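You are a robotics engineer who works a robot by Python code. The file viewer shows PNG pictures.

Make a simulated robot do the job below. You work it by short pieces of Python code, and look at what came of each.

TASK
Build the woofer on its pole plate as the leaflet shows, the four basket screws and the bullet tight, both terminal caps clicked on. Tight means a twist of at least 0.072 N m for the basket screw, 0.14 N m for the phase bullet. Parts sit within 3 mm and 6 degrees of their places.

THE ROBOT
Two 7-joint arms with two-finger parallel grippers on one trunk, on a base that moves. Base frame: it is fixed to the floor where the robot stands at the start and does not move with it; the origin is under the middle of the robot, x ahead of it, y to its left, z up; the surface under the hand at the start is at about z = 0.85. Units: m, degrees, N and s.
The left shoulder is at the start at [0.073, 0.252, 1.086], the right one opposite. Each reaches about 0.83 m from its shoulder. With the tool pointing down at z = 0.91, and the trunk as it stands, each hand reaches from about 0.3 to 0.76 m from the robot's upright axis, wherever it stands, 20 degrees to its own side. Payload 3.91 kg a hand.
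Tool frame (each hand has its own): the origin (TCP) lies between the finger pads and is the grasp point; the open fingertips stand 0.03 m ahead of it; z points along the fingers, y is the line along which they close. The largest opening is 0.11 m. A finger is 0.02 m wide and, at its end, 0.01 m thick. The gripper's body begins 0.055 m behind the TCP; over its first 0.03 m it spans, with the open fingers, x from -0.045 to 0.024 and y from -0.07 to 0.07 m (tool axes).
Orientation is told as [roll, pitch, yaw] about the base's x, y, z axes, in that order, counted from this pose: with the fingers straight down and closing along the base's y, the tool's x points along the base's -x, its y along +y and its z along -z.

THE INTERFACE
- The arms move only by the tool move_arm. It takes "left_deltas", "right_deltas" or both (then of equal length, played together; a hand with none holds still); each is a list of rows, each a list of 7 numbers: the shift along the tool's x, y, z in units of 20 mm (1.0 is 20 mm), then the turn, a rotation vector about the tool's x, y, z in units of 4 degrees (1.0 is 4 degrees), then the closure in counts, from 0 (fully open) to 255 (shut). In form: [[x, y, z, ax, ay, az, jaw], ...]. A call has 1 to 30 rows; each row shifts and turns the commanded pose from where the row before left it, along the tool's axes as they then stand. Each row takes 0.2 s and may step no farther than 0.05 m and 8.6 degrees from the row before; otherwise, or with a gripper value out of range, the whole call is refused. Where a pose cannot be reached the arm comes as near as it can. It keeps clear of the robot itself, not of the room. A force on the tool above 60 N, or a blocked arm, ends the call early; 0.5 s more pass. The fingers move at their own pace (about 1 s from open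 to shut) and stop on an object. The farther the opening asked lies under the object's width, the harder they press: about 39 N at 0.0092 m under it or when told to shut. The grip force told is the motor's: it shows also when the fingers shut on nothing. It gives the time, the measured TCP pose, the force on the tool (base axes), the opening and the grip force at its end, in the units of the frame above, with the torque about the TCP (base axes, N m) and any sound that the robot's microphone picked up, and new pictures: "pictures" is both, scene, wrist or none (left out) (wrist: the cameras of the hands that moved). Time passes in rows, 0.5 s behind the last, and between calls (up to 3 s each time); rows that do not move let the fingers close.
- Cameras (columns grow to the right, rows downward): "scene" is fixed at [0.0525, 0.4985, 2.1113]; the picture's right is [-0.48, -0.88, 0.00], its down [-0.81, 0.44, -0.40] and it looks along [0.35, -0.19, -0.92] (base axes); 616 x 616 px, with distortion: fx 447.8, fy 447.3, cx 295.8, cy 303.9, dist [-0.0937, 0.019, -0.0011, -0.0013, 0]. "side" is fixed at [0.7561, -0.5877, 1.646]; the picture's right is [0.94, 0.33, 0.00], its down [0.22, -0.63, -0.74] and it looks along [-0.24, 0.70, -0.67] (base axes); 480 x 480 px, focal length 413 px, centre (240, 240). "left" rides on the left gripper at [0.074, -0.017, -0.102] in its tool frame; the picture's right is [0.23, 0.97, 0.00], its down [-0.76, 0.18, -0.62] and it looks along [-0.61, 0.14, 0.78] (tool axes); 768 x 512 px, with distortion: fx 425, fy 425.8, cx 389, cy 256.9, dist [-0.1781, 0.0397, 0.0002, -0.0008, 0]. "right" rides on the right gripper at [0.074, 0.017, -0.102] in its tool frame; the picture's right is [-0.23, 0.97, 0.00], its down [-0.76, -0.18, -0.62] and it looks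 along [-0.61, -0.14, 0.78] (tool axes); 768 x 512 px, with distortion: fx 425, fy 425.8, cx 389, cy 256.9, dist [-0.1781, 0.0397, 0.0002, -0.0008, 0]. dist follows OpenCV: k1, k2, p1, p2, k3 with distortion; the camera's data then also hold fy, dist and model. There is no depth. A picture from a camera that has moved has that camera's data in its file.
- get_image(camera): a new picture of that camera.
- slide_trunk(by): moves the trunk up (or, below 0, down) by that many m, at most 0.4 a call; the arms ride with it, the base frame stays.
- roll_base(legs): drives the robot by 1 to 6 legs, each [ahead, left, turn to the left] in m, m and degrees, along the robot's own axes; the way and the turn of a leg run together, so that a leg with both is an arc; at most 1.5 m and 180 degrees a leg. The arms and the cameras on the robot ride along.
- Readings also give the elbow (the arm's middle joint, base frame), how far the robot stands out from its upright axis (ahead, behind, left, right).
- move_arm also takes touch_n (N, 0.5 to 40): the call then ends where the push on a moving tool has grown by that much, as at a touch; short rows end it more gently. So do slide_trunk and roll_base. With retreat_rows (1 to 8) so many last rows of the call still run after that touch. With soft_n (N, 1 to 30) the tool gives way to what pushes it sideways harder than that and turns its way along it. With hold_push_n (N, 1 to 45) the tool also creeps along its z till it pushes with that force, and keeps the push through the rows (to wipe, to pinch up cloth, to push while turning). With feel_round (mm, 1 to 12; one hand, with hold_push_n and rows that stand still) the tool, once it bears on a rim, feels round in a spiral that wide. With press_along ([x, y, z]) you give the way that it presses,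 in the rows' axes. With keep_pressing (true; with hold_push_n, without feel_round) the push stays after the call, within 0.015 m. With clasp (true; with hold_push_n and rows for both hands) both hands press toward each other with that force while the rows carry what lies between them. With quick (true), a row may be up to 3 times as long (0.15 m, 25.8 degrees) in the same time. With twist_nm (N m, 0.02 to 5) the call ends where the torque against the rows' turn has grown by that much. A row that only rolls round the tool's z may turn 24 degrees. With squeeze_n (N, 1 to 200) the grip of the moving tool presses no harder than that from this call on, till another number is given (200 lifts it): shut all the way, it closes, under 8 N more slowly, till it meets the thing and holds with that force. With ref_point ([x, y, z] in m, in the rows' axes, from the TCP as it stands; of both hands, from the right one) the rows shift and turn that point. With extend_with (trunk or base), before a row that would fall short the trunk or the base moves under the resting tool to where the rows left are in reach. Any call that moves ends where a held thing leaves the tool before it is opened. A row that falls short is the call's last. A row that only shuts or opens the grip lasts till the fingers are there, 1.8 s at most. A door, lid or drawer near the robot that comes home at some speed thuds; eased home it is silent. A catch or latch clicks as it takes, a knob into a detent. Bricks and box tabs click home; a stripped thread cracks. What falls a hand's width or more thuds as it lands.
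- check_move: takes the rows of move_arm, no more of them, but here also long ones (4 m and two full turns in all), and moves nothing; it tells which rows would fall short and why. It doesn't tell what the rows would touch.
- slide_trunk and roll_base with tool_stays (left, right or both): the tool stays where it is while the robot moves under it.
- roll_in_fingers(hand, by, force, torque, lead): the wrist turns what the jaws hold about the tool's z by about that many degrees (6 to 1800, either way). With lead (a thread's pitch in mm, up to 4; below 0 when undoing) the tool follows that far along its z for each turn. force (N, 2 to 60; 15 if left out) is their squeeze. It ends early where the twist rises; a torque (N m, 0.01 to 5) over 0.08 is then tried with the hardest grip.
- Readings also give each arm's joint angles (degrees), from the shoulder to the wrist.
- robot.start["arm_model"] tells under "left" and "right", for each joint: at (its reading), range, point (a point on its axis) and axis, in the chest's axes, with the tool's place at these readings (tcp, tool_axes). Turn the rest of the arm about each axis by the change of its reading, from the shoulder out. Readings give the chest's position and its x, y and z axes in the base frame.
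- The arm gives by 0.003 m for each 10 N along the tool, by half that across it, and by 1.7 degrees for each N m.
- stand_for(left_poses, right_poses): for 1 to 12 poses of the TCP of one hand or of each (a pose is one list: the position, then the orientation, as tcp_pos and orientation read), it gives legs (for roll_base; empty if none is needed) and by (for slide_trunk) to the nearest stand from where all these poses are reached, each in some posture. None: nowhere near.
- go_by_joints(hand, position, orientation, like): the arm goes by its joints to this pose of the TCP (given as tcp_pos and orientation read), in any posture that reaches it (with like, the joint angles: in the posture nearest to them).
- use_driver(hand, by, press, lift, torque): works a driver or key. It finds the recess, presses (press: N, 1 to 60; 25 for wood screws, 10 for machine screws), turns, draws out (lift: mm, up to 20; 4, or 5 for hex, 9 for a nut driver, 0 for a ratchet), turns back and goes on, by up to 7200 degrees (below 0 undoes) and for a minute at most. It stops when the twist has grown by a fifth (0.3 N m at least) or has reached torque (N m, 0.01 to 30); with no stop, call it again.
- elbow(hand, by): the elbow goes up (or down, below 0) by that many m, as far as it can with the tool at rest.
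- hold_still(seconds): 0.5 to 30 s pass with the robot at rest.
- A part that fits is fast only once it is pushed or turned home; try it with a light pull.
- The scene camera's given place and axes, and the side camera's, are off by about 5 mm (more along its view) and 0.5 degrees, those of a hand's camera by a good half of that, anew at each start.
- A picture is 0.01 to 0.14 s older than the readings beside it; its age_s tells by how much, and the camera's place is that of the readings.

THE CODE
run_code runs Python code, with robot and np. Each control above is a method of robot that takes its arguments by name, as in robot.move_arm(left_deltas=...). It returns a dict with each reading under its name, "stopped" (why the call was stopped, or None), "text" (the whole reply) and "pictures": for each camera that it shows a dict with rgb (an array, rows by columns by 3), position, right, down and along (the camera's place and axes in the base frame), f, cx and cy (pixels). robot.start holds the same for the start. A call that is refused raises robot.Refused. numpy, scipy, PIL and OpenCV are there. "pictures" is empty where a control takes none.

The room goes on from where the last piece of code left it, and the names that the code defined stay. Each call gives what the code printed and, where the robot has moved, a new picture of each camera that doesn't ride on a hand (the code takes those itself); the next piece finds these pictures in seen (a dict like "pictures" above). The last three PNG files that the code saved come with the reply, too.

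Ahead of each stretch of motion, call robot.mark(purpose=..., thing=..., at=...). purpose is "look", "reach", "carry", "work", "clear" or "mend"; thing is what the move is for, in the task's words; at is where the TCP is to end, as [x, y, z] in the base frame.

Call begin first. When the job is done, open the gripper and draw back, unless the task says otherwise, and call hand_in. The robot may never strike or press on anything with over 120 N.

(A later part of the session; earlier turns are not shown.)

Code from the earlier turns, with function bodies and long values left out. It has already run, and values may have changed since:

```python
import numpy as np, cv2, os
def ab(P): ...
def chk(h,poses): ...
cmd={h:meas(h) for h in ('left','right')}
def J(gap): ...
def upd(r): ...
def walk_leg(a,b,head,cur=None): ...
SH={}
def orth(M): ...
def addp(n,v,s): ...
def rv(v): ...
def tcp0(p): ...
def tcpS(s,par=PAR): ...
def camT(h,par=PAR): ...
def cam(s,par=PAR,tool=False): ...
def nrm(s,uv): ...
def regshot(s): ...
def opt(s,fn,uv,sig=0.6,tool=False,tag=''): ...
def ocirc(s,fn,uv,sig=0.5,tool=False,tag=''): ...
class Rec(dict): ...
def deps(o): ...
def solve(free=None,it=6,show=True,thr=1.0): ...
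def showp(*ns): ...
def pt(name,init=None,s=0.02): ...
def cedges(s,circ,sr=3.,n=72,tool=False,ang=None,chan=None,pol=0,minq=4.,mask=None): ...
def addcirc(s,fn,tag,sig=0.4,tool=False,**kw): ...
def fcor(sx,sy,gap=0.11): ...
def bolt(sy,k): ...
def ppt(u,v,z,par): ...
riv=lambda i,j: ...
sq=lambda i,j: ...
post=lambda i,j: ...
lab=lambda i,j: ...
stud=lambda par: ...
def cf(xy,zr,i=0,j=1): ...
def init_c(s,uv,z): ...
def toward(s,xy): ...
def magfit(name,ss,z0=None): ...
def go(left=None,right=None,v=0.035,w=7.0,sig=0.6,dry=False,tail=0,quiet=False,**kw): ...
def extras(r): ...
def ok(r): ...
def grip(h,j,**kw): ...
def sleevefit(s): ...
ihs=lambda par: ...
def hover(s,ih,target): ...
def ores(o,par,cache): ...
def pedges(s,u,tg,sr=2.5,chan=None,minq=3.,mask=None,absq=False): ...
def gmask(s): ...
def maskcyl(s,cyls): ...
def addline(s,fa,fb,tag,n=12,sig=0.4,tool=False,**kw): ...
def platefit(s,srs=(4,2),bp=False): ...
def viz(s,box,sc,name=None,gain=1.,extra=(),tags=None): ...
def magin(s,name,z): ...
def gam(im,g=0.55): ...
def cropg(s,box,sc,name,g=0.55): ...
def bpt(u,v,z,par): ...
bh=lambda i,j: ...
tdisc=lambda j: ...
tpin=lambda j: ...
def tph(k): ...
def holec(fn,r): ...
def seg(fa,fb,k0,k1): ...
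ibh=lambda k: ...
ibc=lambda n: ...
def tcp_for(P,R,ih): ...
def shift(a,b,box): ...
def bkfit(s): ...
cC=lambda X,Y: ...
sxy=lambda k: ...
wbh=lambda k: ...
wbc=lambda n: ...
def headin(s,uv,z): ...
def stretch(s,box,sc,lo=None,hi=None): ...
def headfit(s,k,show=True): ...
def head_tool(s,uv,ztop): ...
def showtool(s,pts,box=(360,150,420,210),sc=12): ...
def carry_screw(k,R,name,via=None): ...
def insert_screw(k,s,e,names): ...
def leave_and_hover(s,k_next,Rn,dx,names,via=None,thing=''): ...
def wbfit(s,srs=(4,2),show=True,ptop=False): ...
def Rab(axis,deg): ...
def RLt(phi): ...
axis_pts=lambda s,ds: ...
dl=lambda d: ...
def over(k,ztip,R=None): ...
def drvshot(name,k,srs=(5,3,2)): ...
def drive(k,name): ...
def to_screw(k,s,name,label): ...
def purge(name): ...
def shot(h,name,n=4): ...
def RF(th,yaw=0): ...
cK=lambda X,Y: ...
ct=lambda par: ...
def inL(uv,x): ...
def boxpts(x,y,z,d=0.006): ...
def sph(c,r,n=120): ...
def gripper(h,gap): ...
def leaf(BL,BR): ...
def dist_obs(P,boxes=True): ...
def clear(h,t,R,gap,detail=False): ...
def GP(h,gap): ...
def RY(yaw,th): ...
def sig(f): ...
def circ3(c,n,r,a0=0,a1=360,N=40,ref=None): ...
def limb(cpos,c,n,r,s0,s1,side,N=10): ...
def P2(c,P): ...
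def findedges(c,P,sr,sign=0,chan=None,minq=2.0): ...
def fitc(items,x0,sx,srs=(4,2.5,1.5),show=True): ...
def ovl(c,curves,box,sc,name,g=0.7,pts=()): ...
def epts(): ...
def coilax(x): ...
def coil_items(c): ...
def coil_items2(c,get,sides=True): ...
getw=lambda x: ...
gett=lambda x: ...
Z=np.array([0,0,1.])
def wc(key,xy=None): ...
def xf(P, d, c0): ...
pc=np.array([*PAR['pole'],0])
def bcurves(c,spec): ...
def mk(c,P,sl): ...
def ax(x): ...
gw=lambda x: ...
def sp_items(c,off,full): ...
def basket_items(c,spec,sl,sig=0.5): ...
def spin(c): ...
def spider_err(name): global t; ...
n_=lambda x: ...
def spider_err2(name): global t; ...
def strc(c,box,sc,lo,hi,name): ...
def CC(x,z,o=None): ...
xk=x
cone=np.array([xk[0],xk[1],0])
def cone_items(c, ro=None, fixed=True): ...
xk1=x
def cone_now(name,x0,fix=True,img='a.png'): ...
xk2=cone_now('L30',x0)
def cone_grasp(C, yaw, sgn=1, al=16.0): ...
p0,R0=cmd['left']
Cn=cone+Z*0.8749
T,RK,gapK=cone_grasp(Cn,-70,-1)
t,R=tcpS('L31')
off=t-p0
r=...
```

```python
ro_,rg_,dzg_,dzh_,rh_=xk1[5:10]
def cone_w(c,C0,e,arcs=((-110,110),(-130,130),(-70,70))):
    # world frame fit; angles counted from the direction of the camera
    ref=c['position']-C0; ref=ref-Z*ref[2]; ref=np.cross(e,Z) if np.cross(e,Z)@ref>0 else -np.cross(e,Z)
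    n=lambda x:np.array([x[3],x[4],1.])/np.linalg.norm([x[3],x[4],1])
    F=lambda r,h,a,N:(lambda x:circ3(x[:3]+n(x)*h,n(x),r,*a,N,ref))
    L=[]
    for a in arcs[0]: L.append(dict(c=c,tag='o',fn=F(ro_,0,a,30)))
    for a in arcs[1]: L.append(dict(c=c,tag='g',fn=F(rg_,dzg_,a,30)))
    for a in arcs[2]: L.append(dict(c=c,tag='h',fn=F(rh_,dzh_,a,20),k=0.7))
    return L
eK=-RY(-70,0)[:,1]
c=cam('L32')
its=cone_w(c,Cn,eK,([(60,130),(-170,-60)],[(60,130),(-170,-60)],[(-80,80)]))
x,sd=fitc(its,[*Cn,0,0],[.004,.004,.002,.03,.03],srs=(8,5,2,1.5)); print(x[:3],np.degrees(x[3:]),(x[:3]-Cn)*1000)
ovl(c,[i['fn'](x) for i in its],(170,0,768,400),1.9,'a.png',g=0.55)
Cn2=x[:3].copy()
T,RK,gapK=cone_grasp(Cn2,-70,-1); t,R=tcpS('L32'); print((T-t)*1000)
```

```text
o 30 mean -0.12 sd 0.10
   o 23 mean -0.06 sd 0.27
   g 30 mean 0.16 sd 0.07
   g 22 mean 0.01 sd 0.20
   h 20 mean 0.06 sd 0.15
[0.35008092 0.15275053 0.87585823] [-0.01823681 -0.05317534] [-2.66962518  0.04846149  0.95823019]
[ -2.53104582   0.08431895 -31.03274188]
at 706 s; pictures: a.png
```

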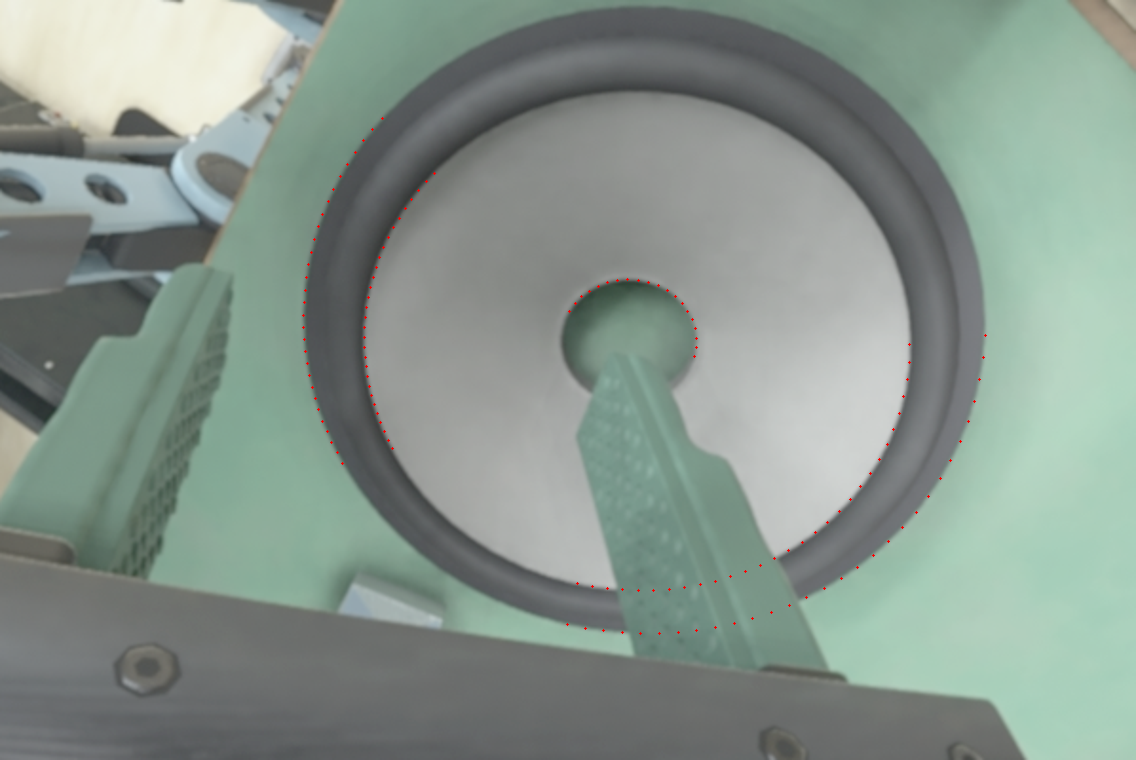

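```python
p0,R0=cmd['left']; d=T-t-Z*0.0003
r=go(left=[(p0+d*[1,1,0.4],R0,None,0.006),(p0+d,R0,None,0.004)],touch_n=3); print(r['stopped'])
def cone_hand(name,C0,img='a.png',srs=(8,5,2,1.5),sx=(.004,.004,.004,.05,.05)):
    if name not in SH or True:
        shot('left',name,6); regshot(name)
    c=cam(name); t,R=tcpS(name)
    its=cone_w(c,C0,-R[:,1]*[1,1,0],([(-60,60),(-165,-60)],[(-50,60),(-165,-50),(105,140)],[(-100,-30)]))
    x,sd=fitc(its,[*C0,0,0],sx,srs=srs,show=False)
    n=np.array([x[3],x[4],1.]);n/=np.linalg.norm(n)
    ih=R.T@(x[:3]-t); nt=R.T@n
    print(name,'centre',np.round(x[:3],4),'tilt',np.round(np.degrees(x[3:]),2),'in tool',np.round(ih*1000,2),np.round(nt,4),[len(e) for e in fitc.E])
    ovl(c,[i['fn'](x) for i in its],(170,0,768,420),1.9,img,g=0.55)
    return x,ih,nt
x,ih,nt=cone_hand('L33',Cn2); print(RK.T@(Cn2-T)*1000)
```

```text
STOPPED: stopped in row 10 (left hand): the force on the tool changed by as much as was asked; the commanded pose now lies on the row's line, as far along as the tool got 
TEXT: ["stopped in row 10 (left hand): the force on the tool changed by as much as was asked; the commanded pose now lies on the row's line, as far along as the tool got"]
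left ab [0.3515 0.0152] [0.3258, 0.1328, 0.8918] [-16.1, 0.3, -50.6] F [-0.1, 1.2, 0.6] T [-0.01, -0.01, 0.05] gap 0.0673 grip 0.0 err [0. 0. 0.] q [66.1, 46.0, -77.4, 132.4, 74.1, -92.1, 12.6]
stopped in row 10 (left hand): the force on the tool changed by as much as was asked; the commanded pose now lies on the row's line, as far along as the tool got
L33 centre [0.3507 0.1524 0.8754] tilt [-0.11  0.07] in tool [-1.01 35.    7.04] [ 0.0083 -0.2789 -0.9603] [30, 17, 30, 19, 30, 11]
[2.16313086e-14 3.46911401e+01 6.66418468e+00]
at 709 s; pictures: scene, side, a.png
```

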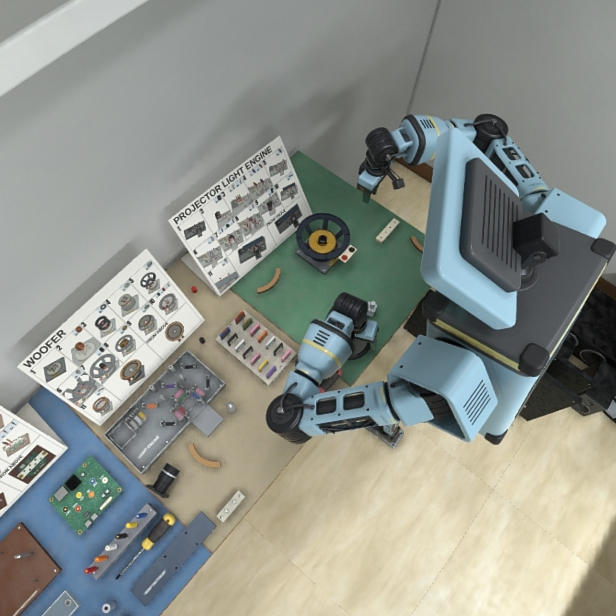

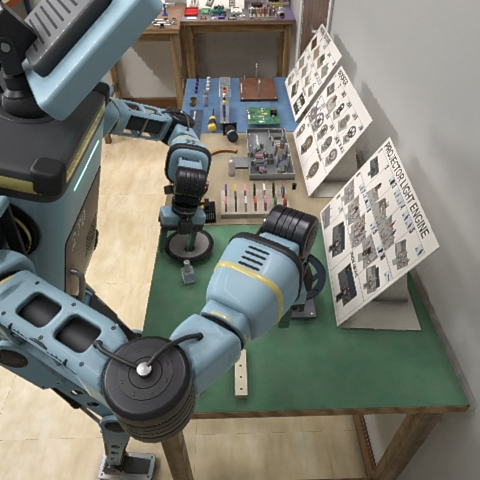

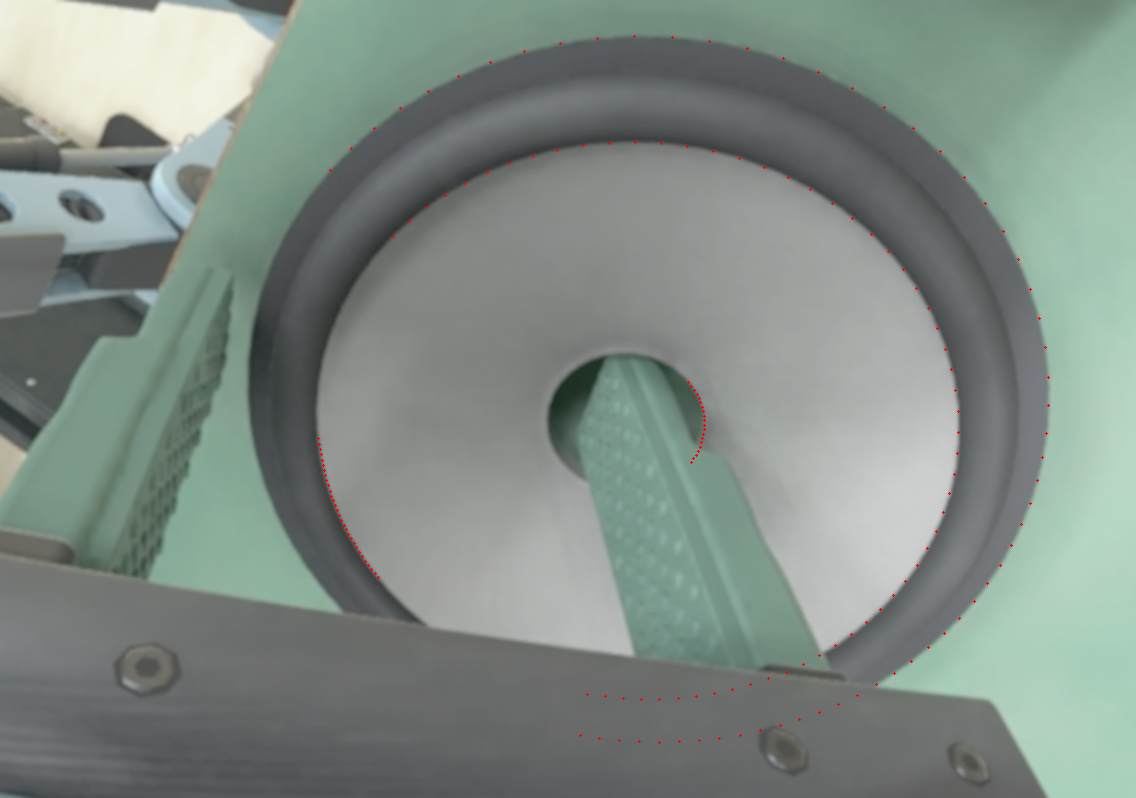

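```python
r=grip('left',255,squeeze_n=7.5)
x,ih,nt=cone_hand('L34',x[:3])
```

```text
left ab [0.3516 0.0152] [0.3259, 0.1328, 0.892] [-16.1, 0.3, -50.6] F [-0.4, -0.3, 0.5] T [-0.04, -0.04, -0.02] gap 0.0593 grip 6.8 err [0.1 0.  0.2] q [66.1, 46.0, -77.4, 132.4, 74.1, -92.1, 12.6]
L34 centre [0.3491 0.1539 0.8755] tilt [-0.05  0.08] in tool [ 1.14 34.78  7.3 ] [ 0.0077 -0.278  -0.9606] [30, 16, 30, 20, 30, 18]
at 710 s; pictures: scene, side, a.png
```

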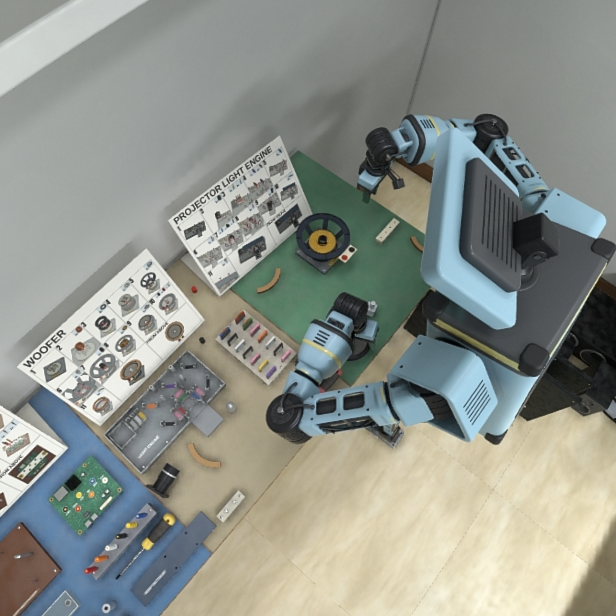

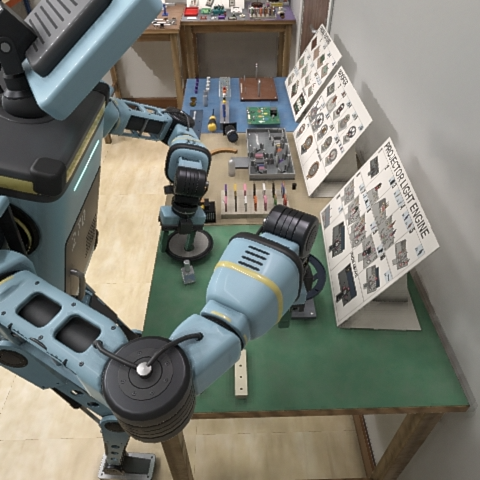

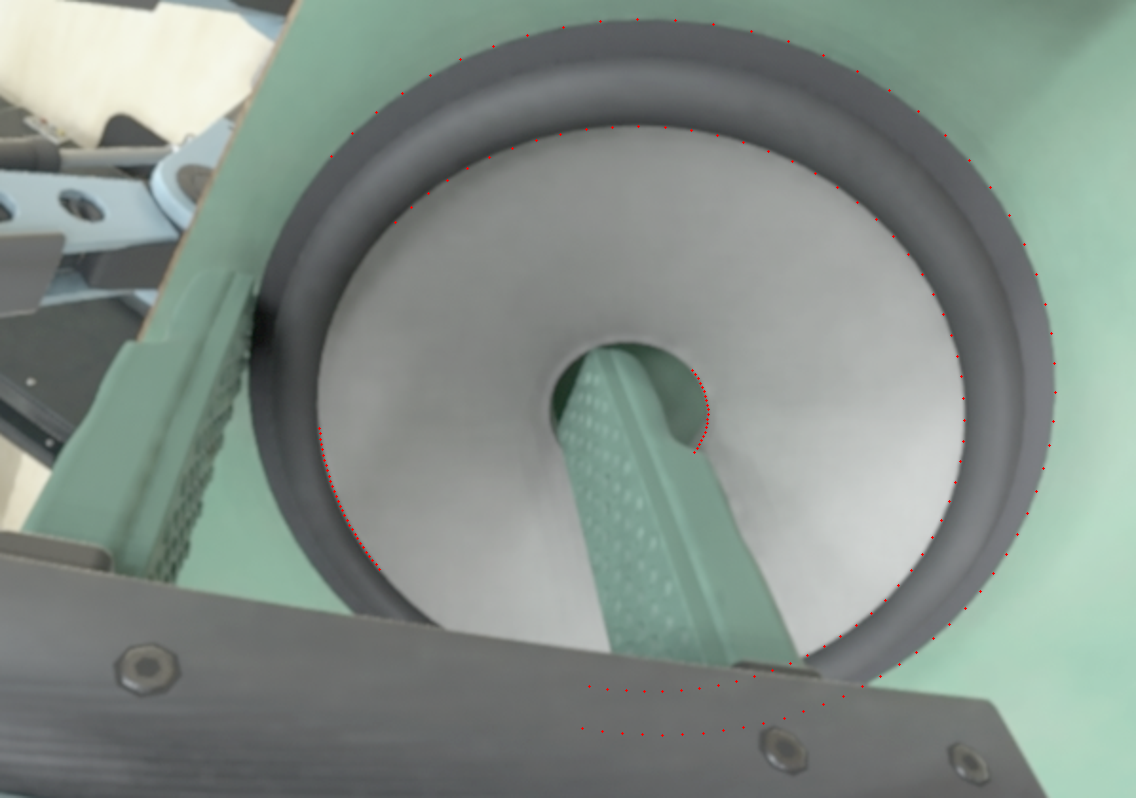

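```python
p0,R0=cmd['left']
robot.mark(purpose='carry',thing='cone',at=cone_grasp(pc+Z*0.947,-70,-1)[0].tolist())
r=go(left=[(p0+Z*0.002,R0,255,0.001),(p0+Z*0.018,R0,255,0.005)],squeeze_n=14); print(r['stopped'])
x,ih,nt=cone_hand('L35',x[:3]+Z*0.018)
```

```text
left ab [0.3518 0.0156] [0.3259, 0.1333, 0.9091] [-16.0, 0.3, -50.6] F [0.1, -1.1, 0.5] T [0.02, 0.0, 0.02] gap 0.0591 grip 11.6 err [ 0.1  0.5 -0.7] q [67.7, 45.9, -75.9, 133.8, 76.7, -93.7, 14.0]
None
L35 centre [0.3496 0.1544 0.8927] tilt [-0.02  0.08] in tool [ 1.18 34.93  7.47] [ 0.0076 -0.2759 -0.9611] [30, 15, 30, 18, 30, 14]
at 712 s; pictures: scene, side, a.png
```

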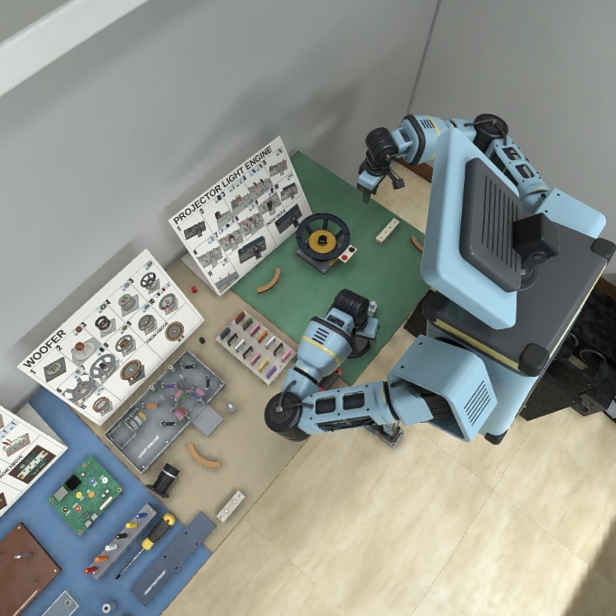

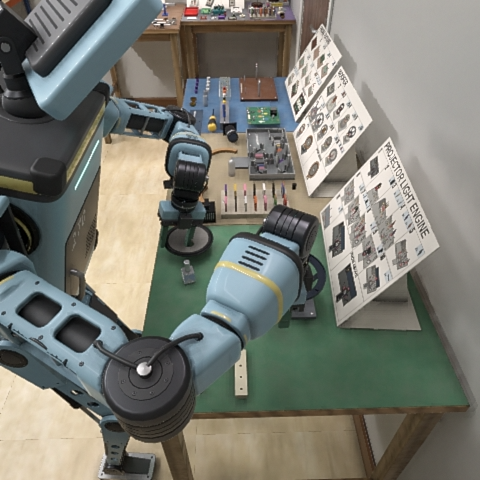

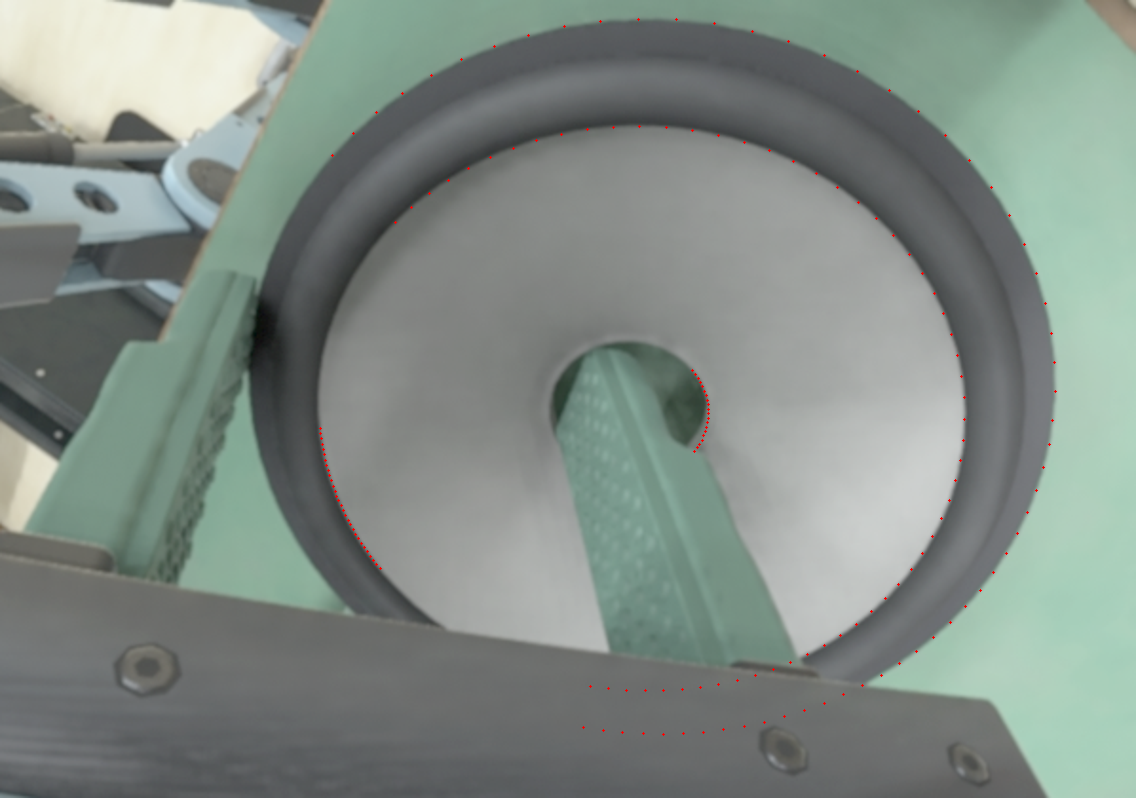

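```python
p0,R0=cmd['left']; t,R=tcpS('L35')
Th=p0+(pc+Z*0.9575)-(t+R@ih)
h=np.array([1,1,0])
W=[(p0+Z*0.035,R0,None,0.015),((0.75*p0+0.25*Th)*h+Z*1.003,R0,None,0.03),((0.1*p0+0.9*Th)*h+Z*1.008,R0,None,0.03),(Th+Z*0.018,R0,None,0.015),(Th,R0,None,0.007)]
print(chk('left',[(w[0],w[1]) for w in W]))
r=go(left=W); print(r['stopped'])
x,ih,nt=cone_hand('L36',pc+Z*0.9575)
shot('right','R78',6); regshot('R78')
cropg('R78',(500,0,768,280),3.5,'b.png',g=0.6)
```

```text
every row is in reach
left ab [ 0.6086 -0.1669] [0.6293, 0.048, 0.974] [-16.1, 0.0, -50.5] F [1.0, -0.5, -0.3] T [-0.02, 0.0, -0.02] gap 0.0591 grip 11.1 err [ 0.4  1.9 -0.6] q [92.3, 0.3, -75.8, 58.1, 86.2, -98.1, -13.3]
None
L36 centre [0.653  0.0695 0.9582] tilt [-0.16  0.18] in tool [ 1.25 34.82  7.4 ] [ 0.0053 -0.2779 -0.9606] [30, 13, 30, 20, 30, 13]
at 716 s; pictures: scene, side, a.png, b.png
```

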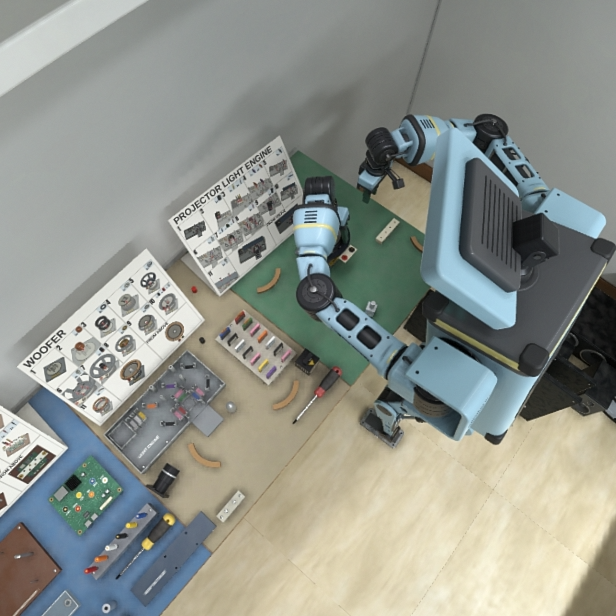

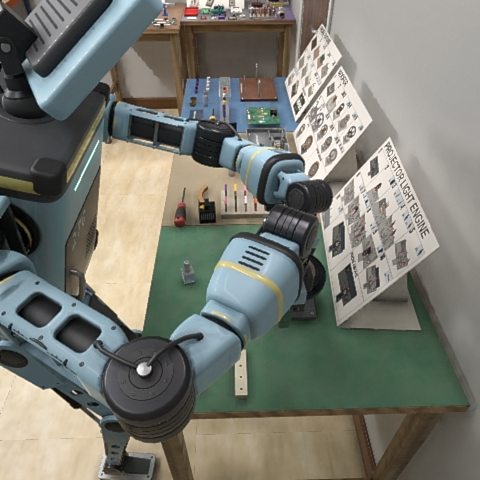

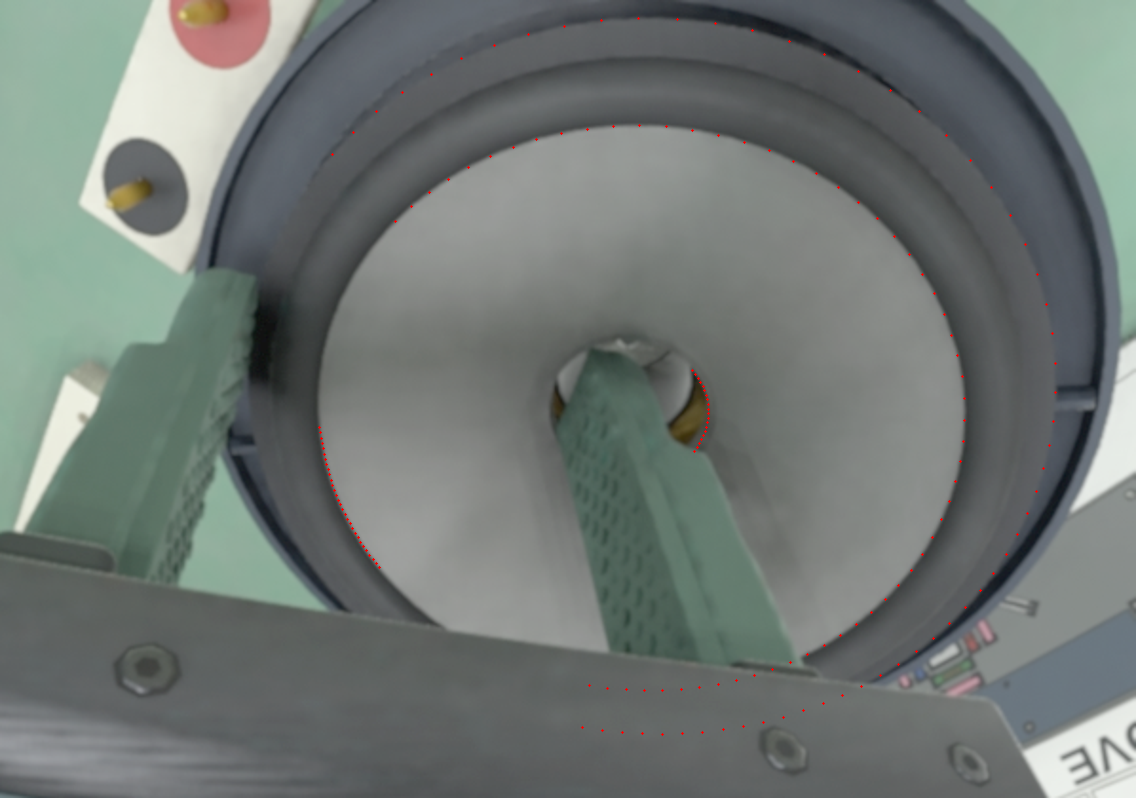

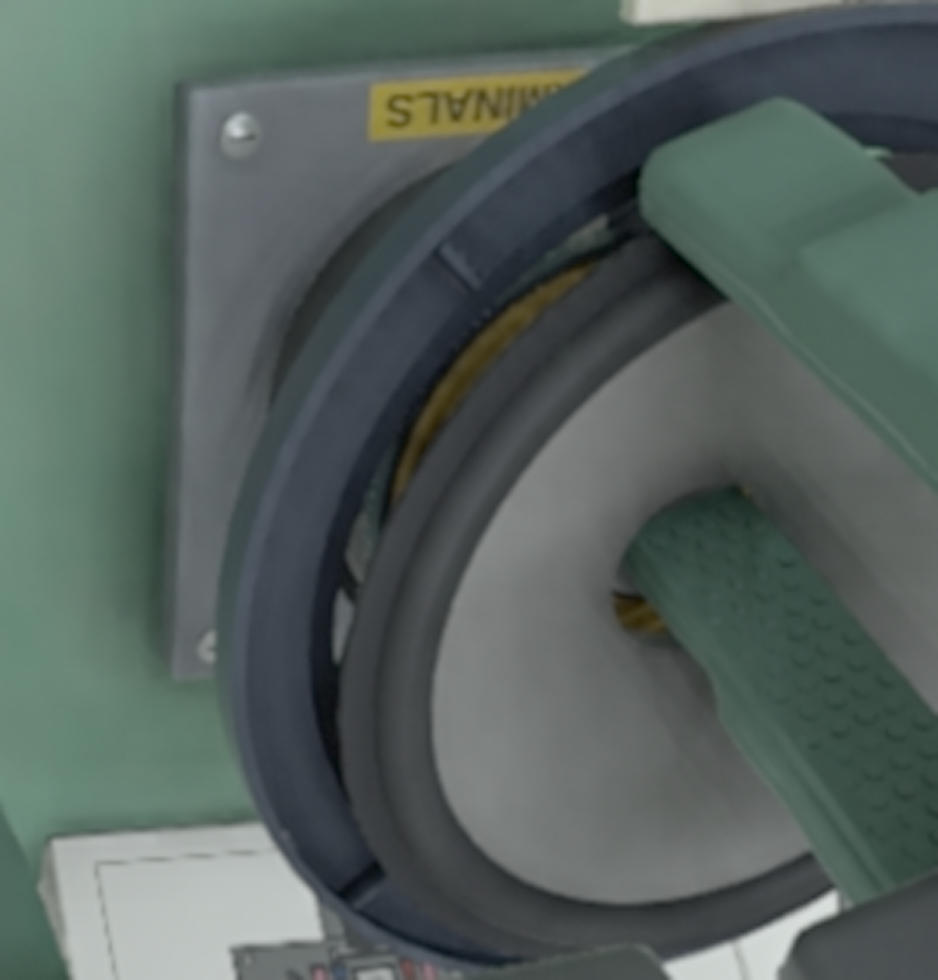

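```python
def cone_joint(sl,sr,C0,show=True,coil0=None):
    cl=cam(sl);cr=cam(sr);c77=cam('R77'); t,R=tcpS(sl)
    n=lambda x:np.array([x[3],x[4],1.])/np.linalg.norm([x[3],x[4],1])
    its=[]
    def cn(c,o,r,h,a,N,tag,**k):
        ref=c['position']-C0
        its.append(dict(c=c,tag=tag,fn=lambda x:circ3(x[:3]+n(x)*h*x[5]+x[o:o+3],n(x),r*x[5],*a,N,ref),**k))
    for a in [(-50,55),(-150,-50),(110,140)]: cn(cl,6,rg_,dzg_,a,25,'Lg')
    cn(cl,6,rh_,dzh_,(-70,-20),12,'Lh',k=0.6)
    for a in [(-45,70)]: cn(cr,9,rg_,dzg_+0.001,a,25,'Rg',sig=1.5)
    cn(cr,9,rg_,dzg_,(85,125),15,'Rg2')
    cn(cr,9,ro_,-0.0008,(-30,5),12,'Ro',sig=0.6)
    for c,o,sp in ((cl,6,[('bk_rim',-140,-50),('bk_rim',40,75),('bk_rim',108,135)]),(cr,9,[('bk_rim',-40,-5),('bk_rim',55,90)]),(c77,9,[('bk_rim',60,125),('bk_in',70,130),('bk_cup',70,200),('bk_step',90,150)])):
        for k,P in bcurves(c,sp): its.append(dict(c=c,tag='b'+k,fn=(lambda P,o:lambda x:P+x[o:o+3])(P,o),sig=0.5,k=0.7))
    its.append(dict(c=c77,tag='coil',fn=lambda x:circ3(x[12:15]+x[9:12],Z,0.01383,100,260,25,c77['position']-pc),k=0.7))
    its.append(dict(c=cl,tag='coilL',fn=lambda x:circ3(x[12:15]+x[6:9],Z,0.013,-140,-90,10,cl['position']-pc),k=0.5,chan=(1,1,1)))
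    x0=[*C0,0,0,1.003,0,0,0,0,0,0,*(pc+Z*0.9263)]
    x,sd=fitc(its,x0,[.003,.003,.003,.02,.02,.008]+[.0015]*6+[.0007,.0007,.0002],srs=(5,3,2,1.5),show=show)
    print('cone',np.round((x[:3]-pc)*1000,2),np.round(sd[:3]*1000,2),'tilt',np.round(np.degrees(x[3:5]),2),'scale',x[5],sd[5],'coil',np.round((x[12:15]-pc)*1000,2),'d',np.round(x[6:12]*1000,2))
    ovl(cl,[i['fn'](x) for i in its if i['c'] is cl],(170,0,768,420),1.9,'a.png',g=0.55)
    ovl(cr,[i['fn'](x) for i in its if i['c'] is cr],(520,0,768,280),3.5,'b.png',g=0.55)
    ovl(c77,[i['fn'](x) for i in its if i['c'] is c77],(520,0,768,280),3.5,'c.png',g=0.55)
    return x
xj=cone_joint('L36','R78',x[:3])
```

```text
Lg 25 mean -0.01 sd 0.08
   Lg 22 mean -0.00 sd 0.24
   Lg 25 mean 0.01 sd 0.06
   Lh 10 mean 0.14 sd 0.23
   Rg 22 mean 0.10 sd 0.16
   Rg2 15 mean 0.08 sd 0.10
   Ro 10 mean -0.16 sd 0.58
   bbk_rim 19 mean 0.06 sd 0.22
   bbk_rim 7 mean 0.08 sd 0.35
   bbk_rim 8 mean -0.05 sd 0.17
   bbk_rim 7 mean -0.01 sd 0.11
   bbk_rim 8 mean -0.02 sd 0.26
   bbk_rim 9 mean 0.04 sd 0.27
   bbk_in 10 mean -0.11 sd 0.39
   bbk_cup 23 mean 0.09 sd 0.17
   bbk_step 15 mean -0.19 sd 0.12
   coil 25 mean 0.04 sd 0.09
   coilL 9 mean 0.00 sd 0.12
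cone [2.2200e+00 5.2000e-01 9.5567e+02] [0.07 0.05 0.13] tilt [-0.12  0.34] scale 1.0151536428541945 0.0008828118741692154 coil [1.0000e-02 3.6000e-01 9.2674e+02] d [-0.97  0.65  0.62  0.29 -0.16  1.65]
at 716 s; pictures: a.png, b.png, c.png
```

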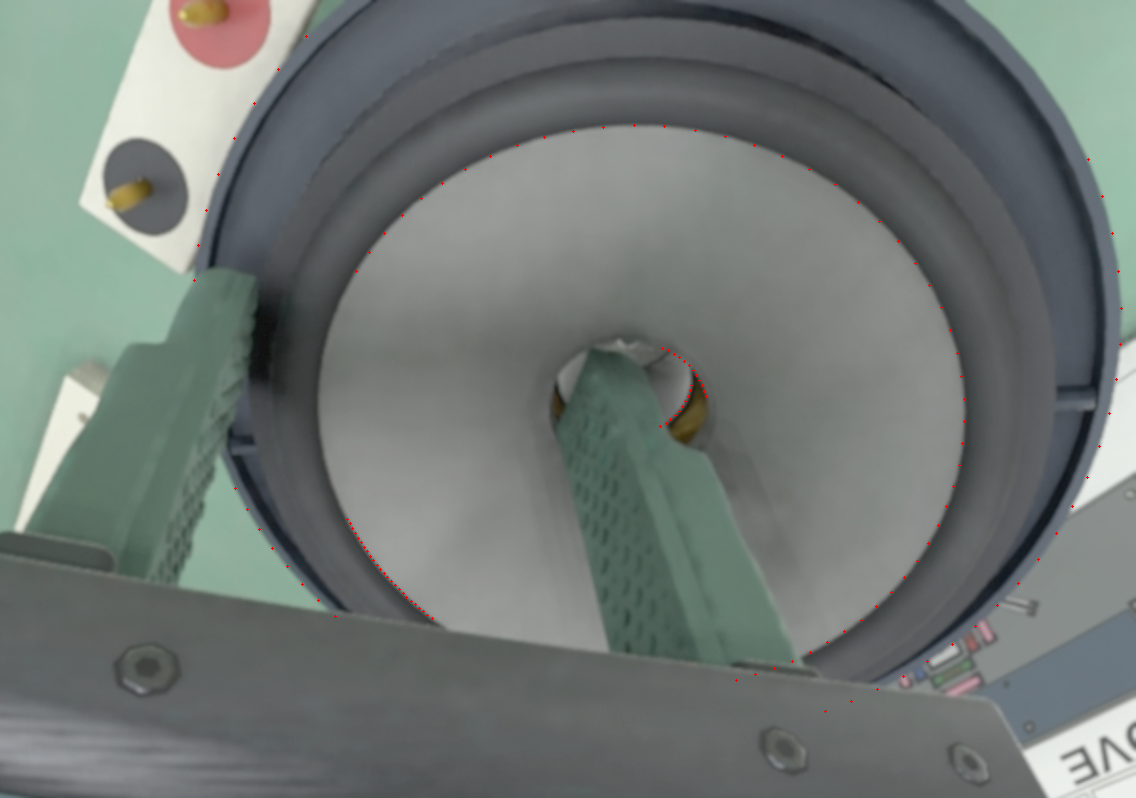

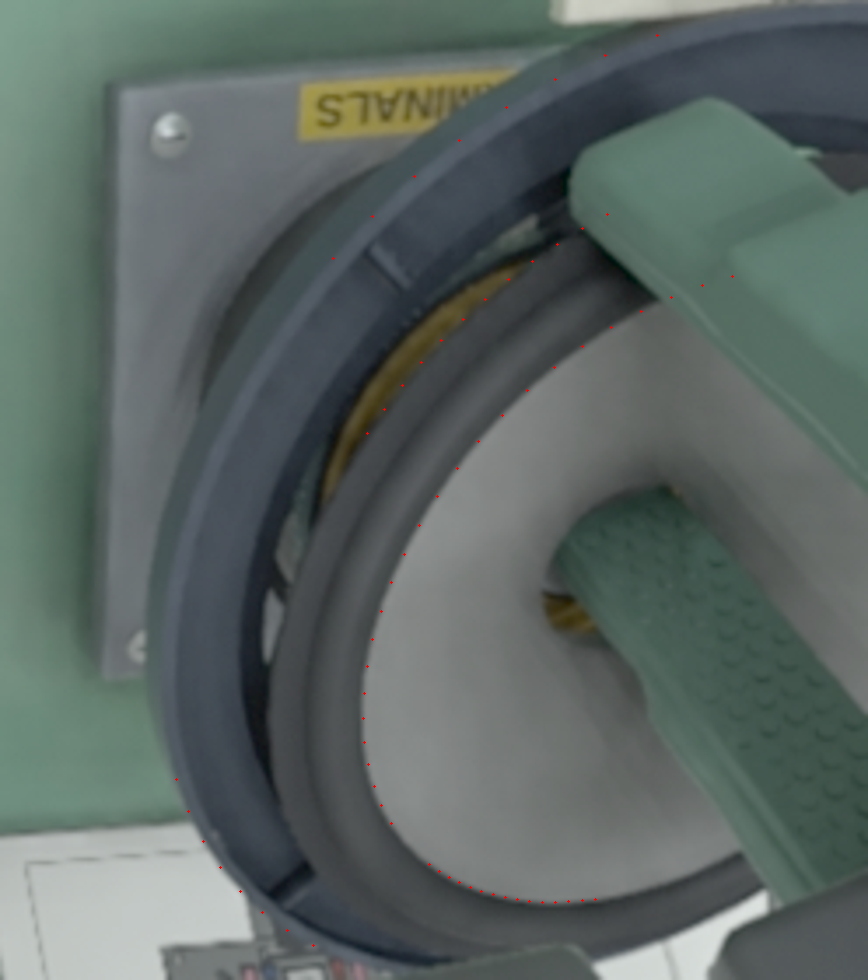

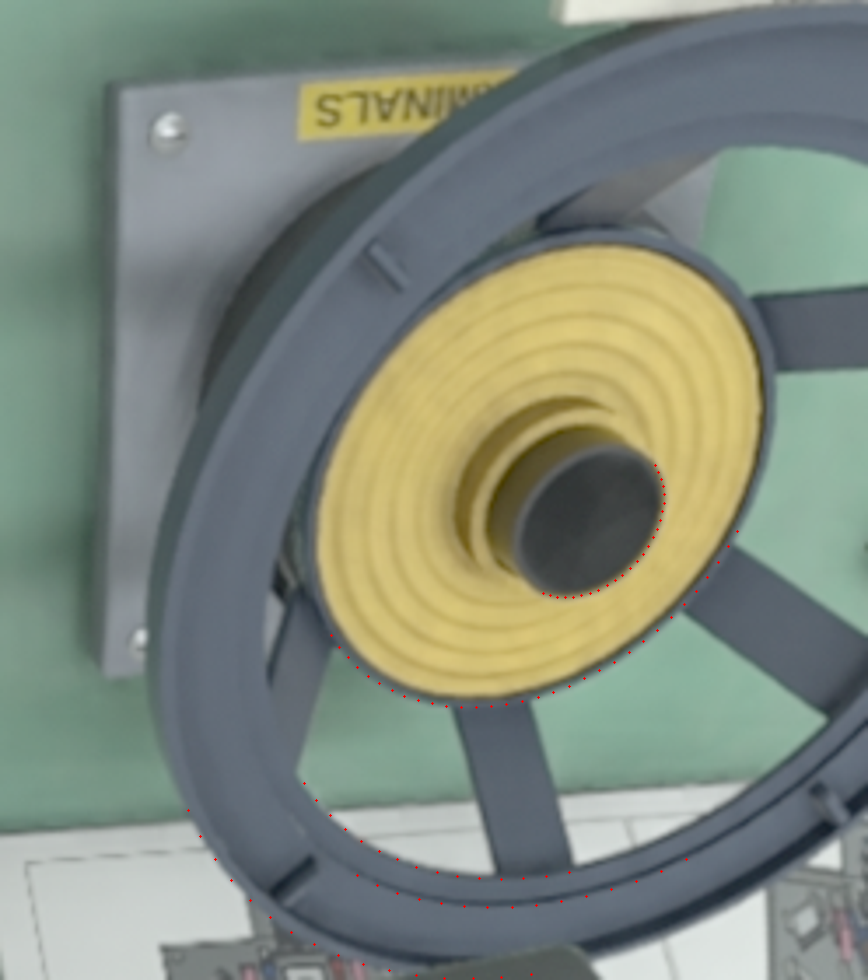

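```python
p0,R0=cmd['left']
d=np.array([-0.0020,-0.0002,-0.003])
r=go(left=[(p0+d,R0,None,0.002)],touch_n=3); print(r['stopped'])
shot('left','L37',6); regshot('L37'); shot('right','R79',6); regshot('R79')
xj=cone_joint('L37','R79',xj[:3]+d,show=False)
```

```text
left ab [ 0.606  -0.1674] [0.627, 0.0467, 0.9715] [-16.2, 0.0, -50.5] F [-0.2, 0.0, 0.1] T [-0.05, 0.0, -0.01] gap 0.0591 grip 12.2 err [ 0.1  0.8 -0.1] q [91.9, 0.6, -75.8, 58.9, 86.1, -97.9, -12.8]
None
cone [-2.6000e-01 -8.4000e-01  9.5299e+02] [0.07 0.06 0.14] tilt [-0.02  0.4 ] scale 1.0148723895744323 0.0009729880644870061 coil [-3.0000e-02  4.2000e-01  9.2672e+02] d [-0.68 -0.27  0.33  0.45  0.04  1.41]
at 717 s; pictures: scene, side, a.png, b.png, c.png
```

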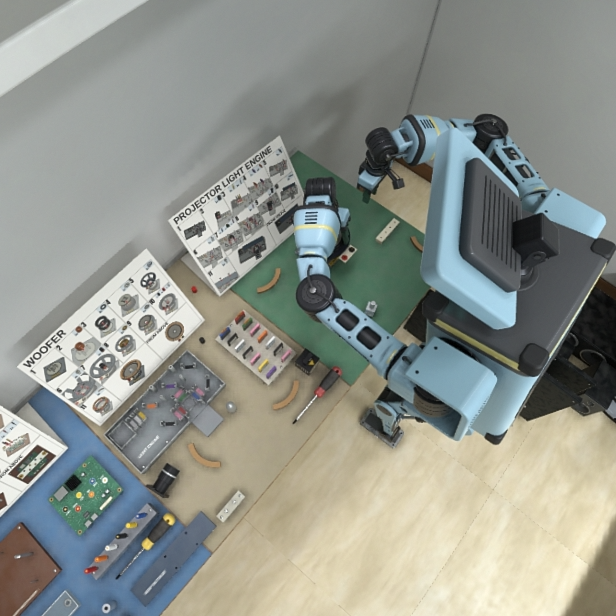

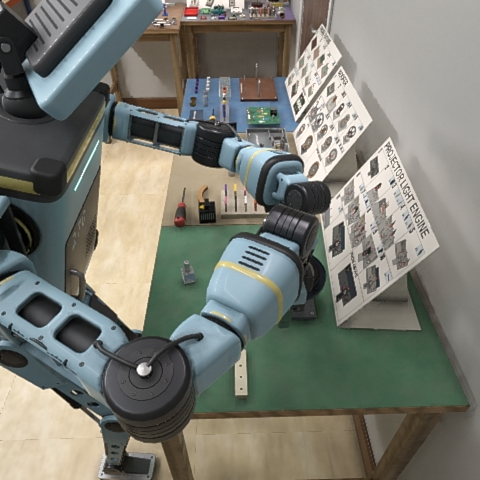

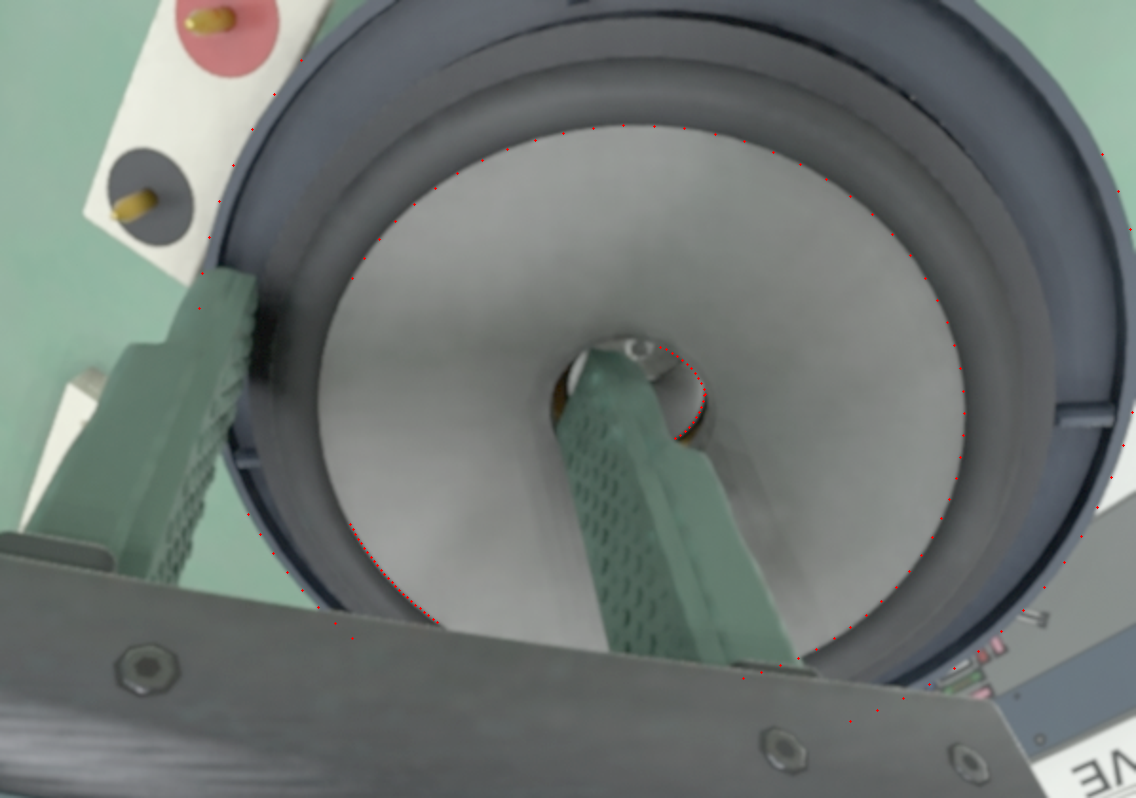

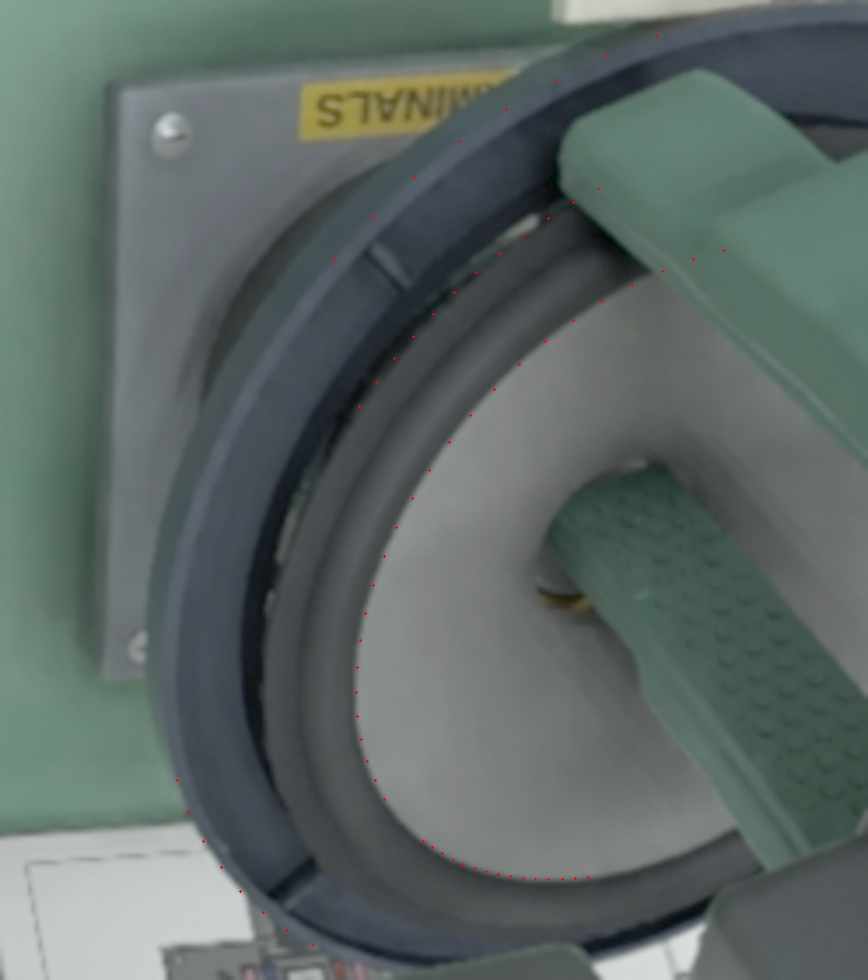

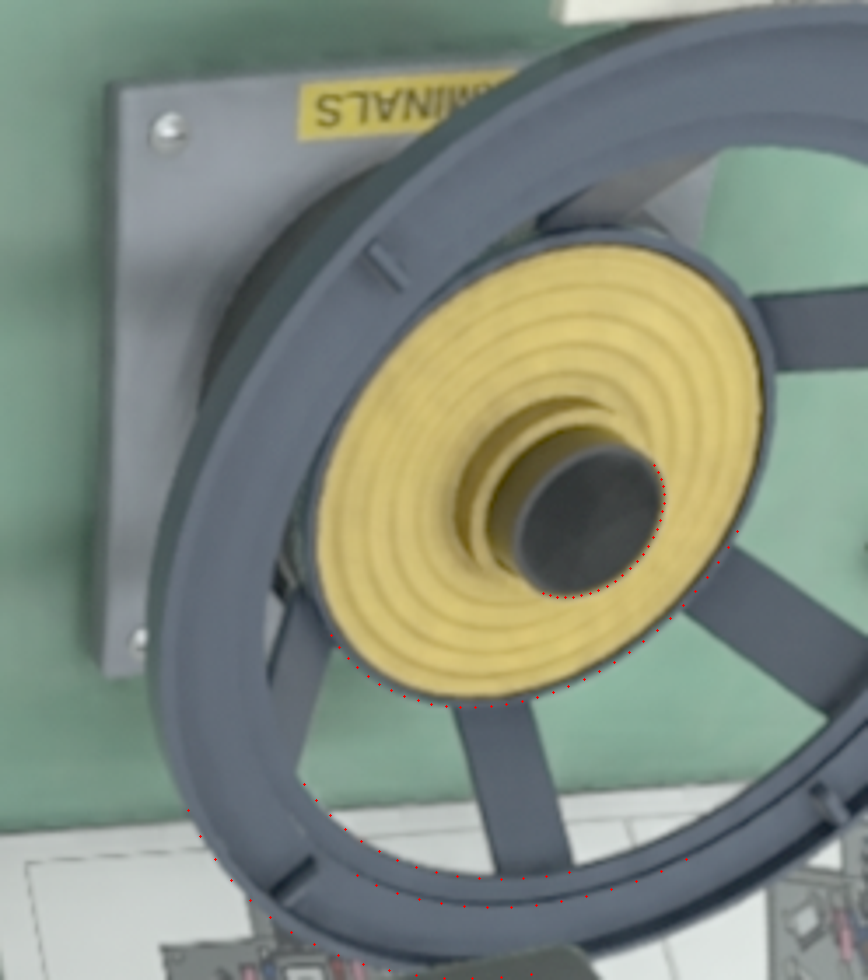

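```python
p0,R0=cmd['left']
d=np.array([0.0002,0.0012,-0.0008])
r=go(left=[(p0+d,R0,None,0.002)],touch_n=3); print(r['stopped'])
shot('left','L38',6); regshot('L38'); shot('right','R80',6); regshot('R80')
xj=cone_joint('L38','R80',xj[:3]+d,show=False)
import os
for f in ('b.png','c.png'): os.remove(f)
```

```text
left ab [ 0.6061 -0.1672] [0.627, 0.0469, 0.9709] [-16.2, 0.0, -50.5] F [-0.1, -1.1, -0.3] T [-0.01, -0.01, 0.0] gap 0.0591 grip 11.4 err [-0.1 -0.2  0.1] q [91.8, 0.6, -75.9, 58.7, 86.0, -97.8, -13.0]
None
cone [-6.7000e-01 -6.6000e-01  9.5317e+02] [0.1  0.06 0.14] tilt [0.01 0.37] scale 1.018219801871539 0.001039310836891083 coil [-6.0000e-01 -5.0000e-01  9.2787e+02] d [-0.36  0.31 -0.69  0.68  0.23  0.97]
at 718 s; pictures: scene, side, a.png
```

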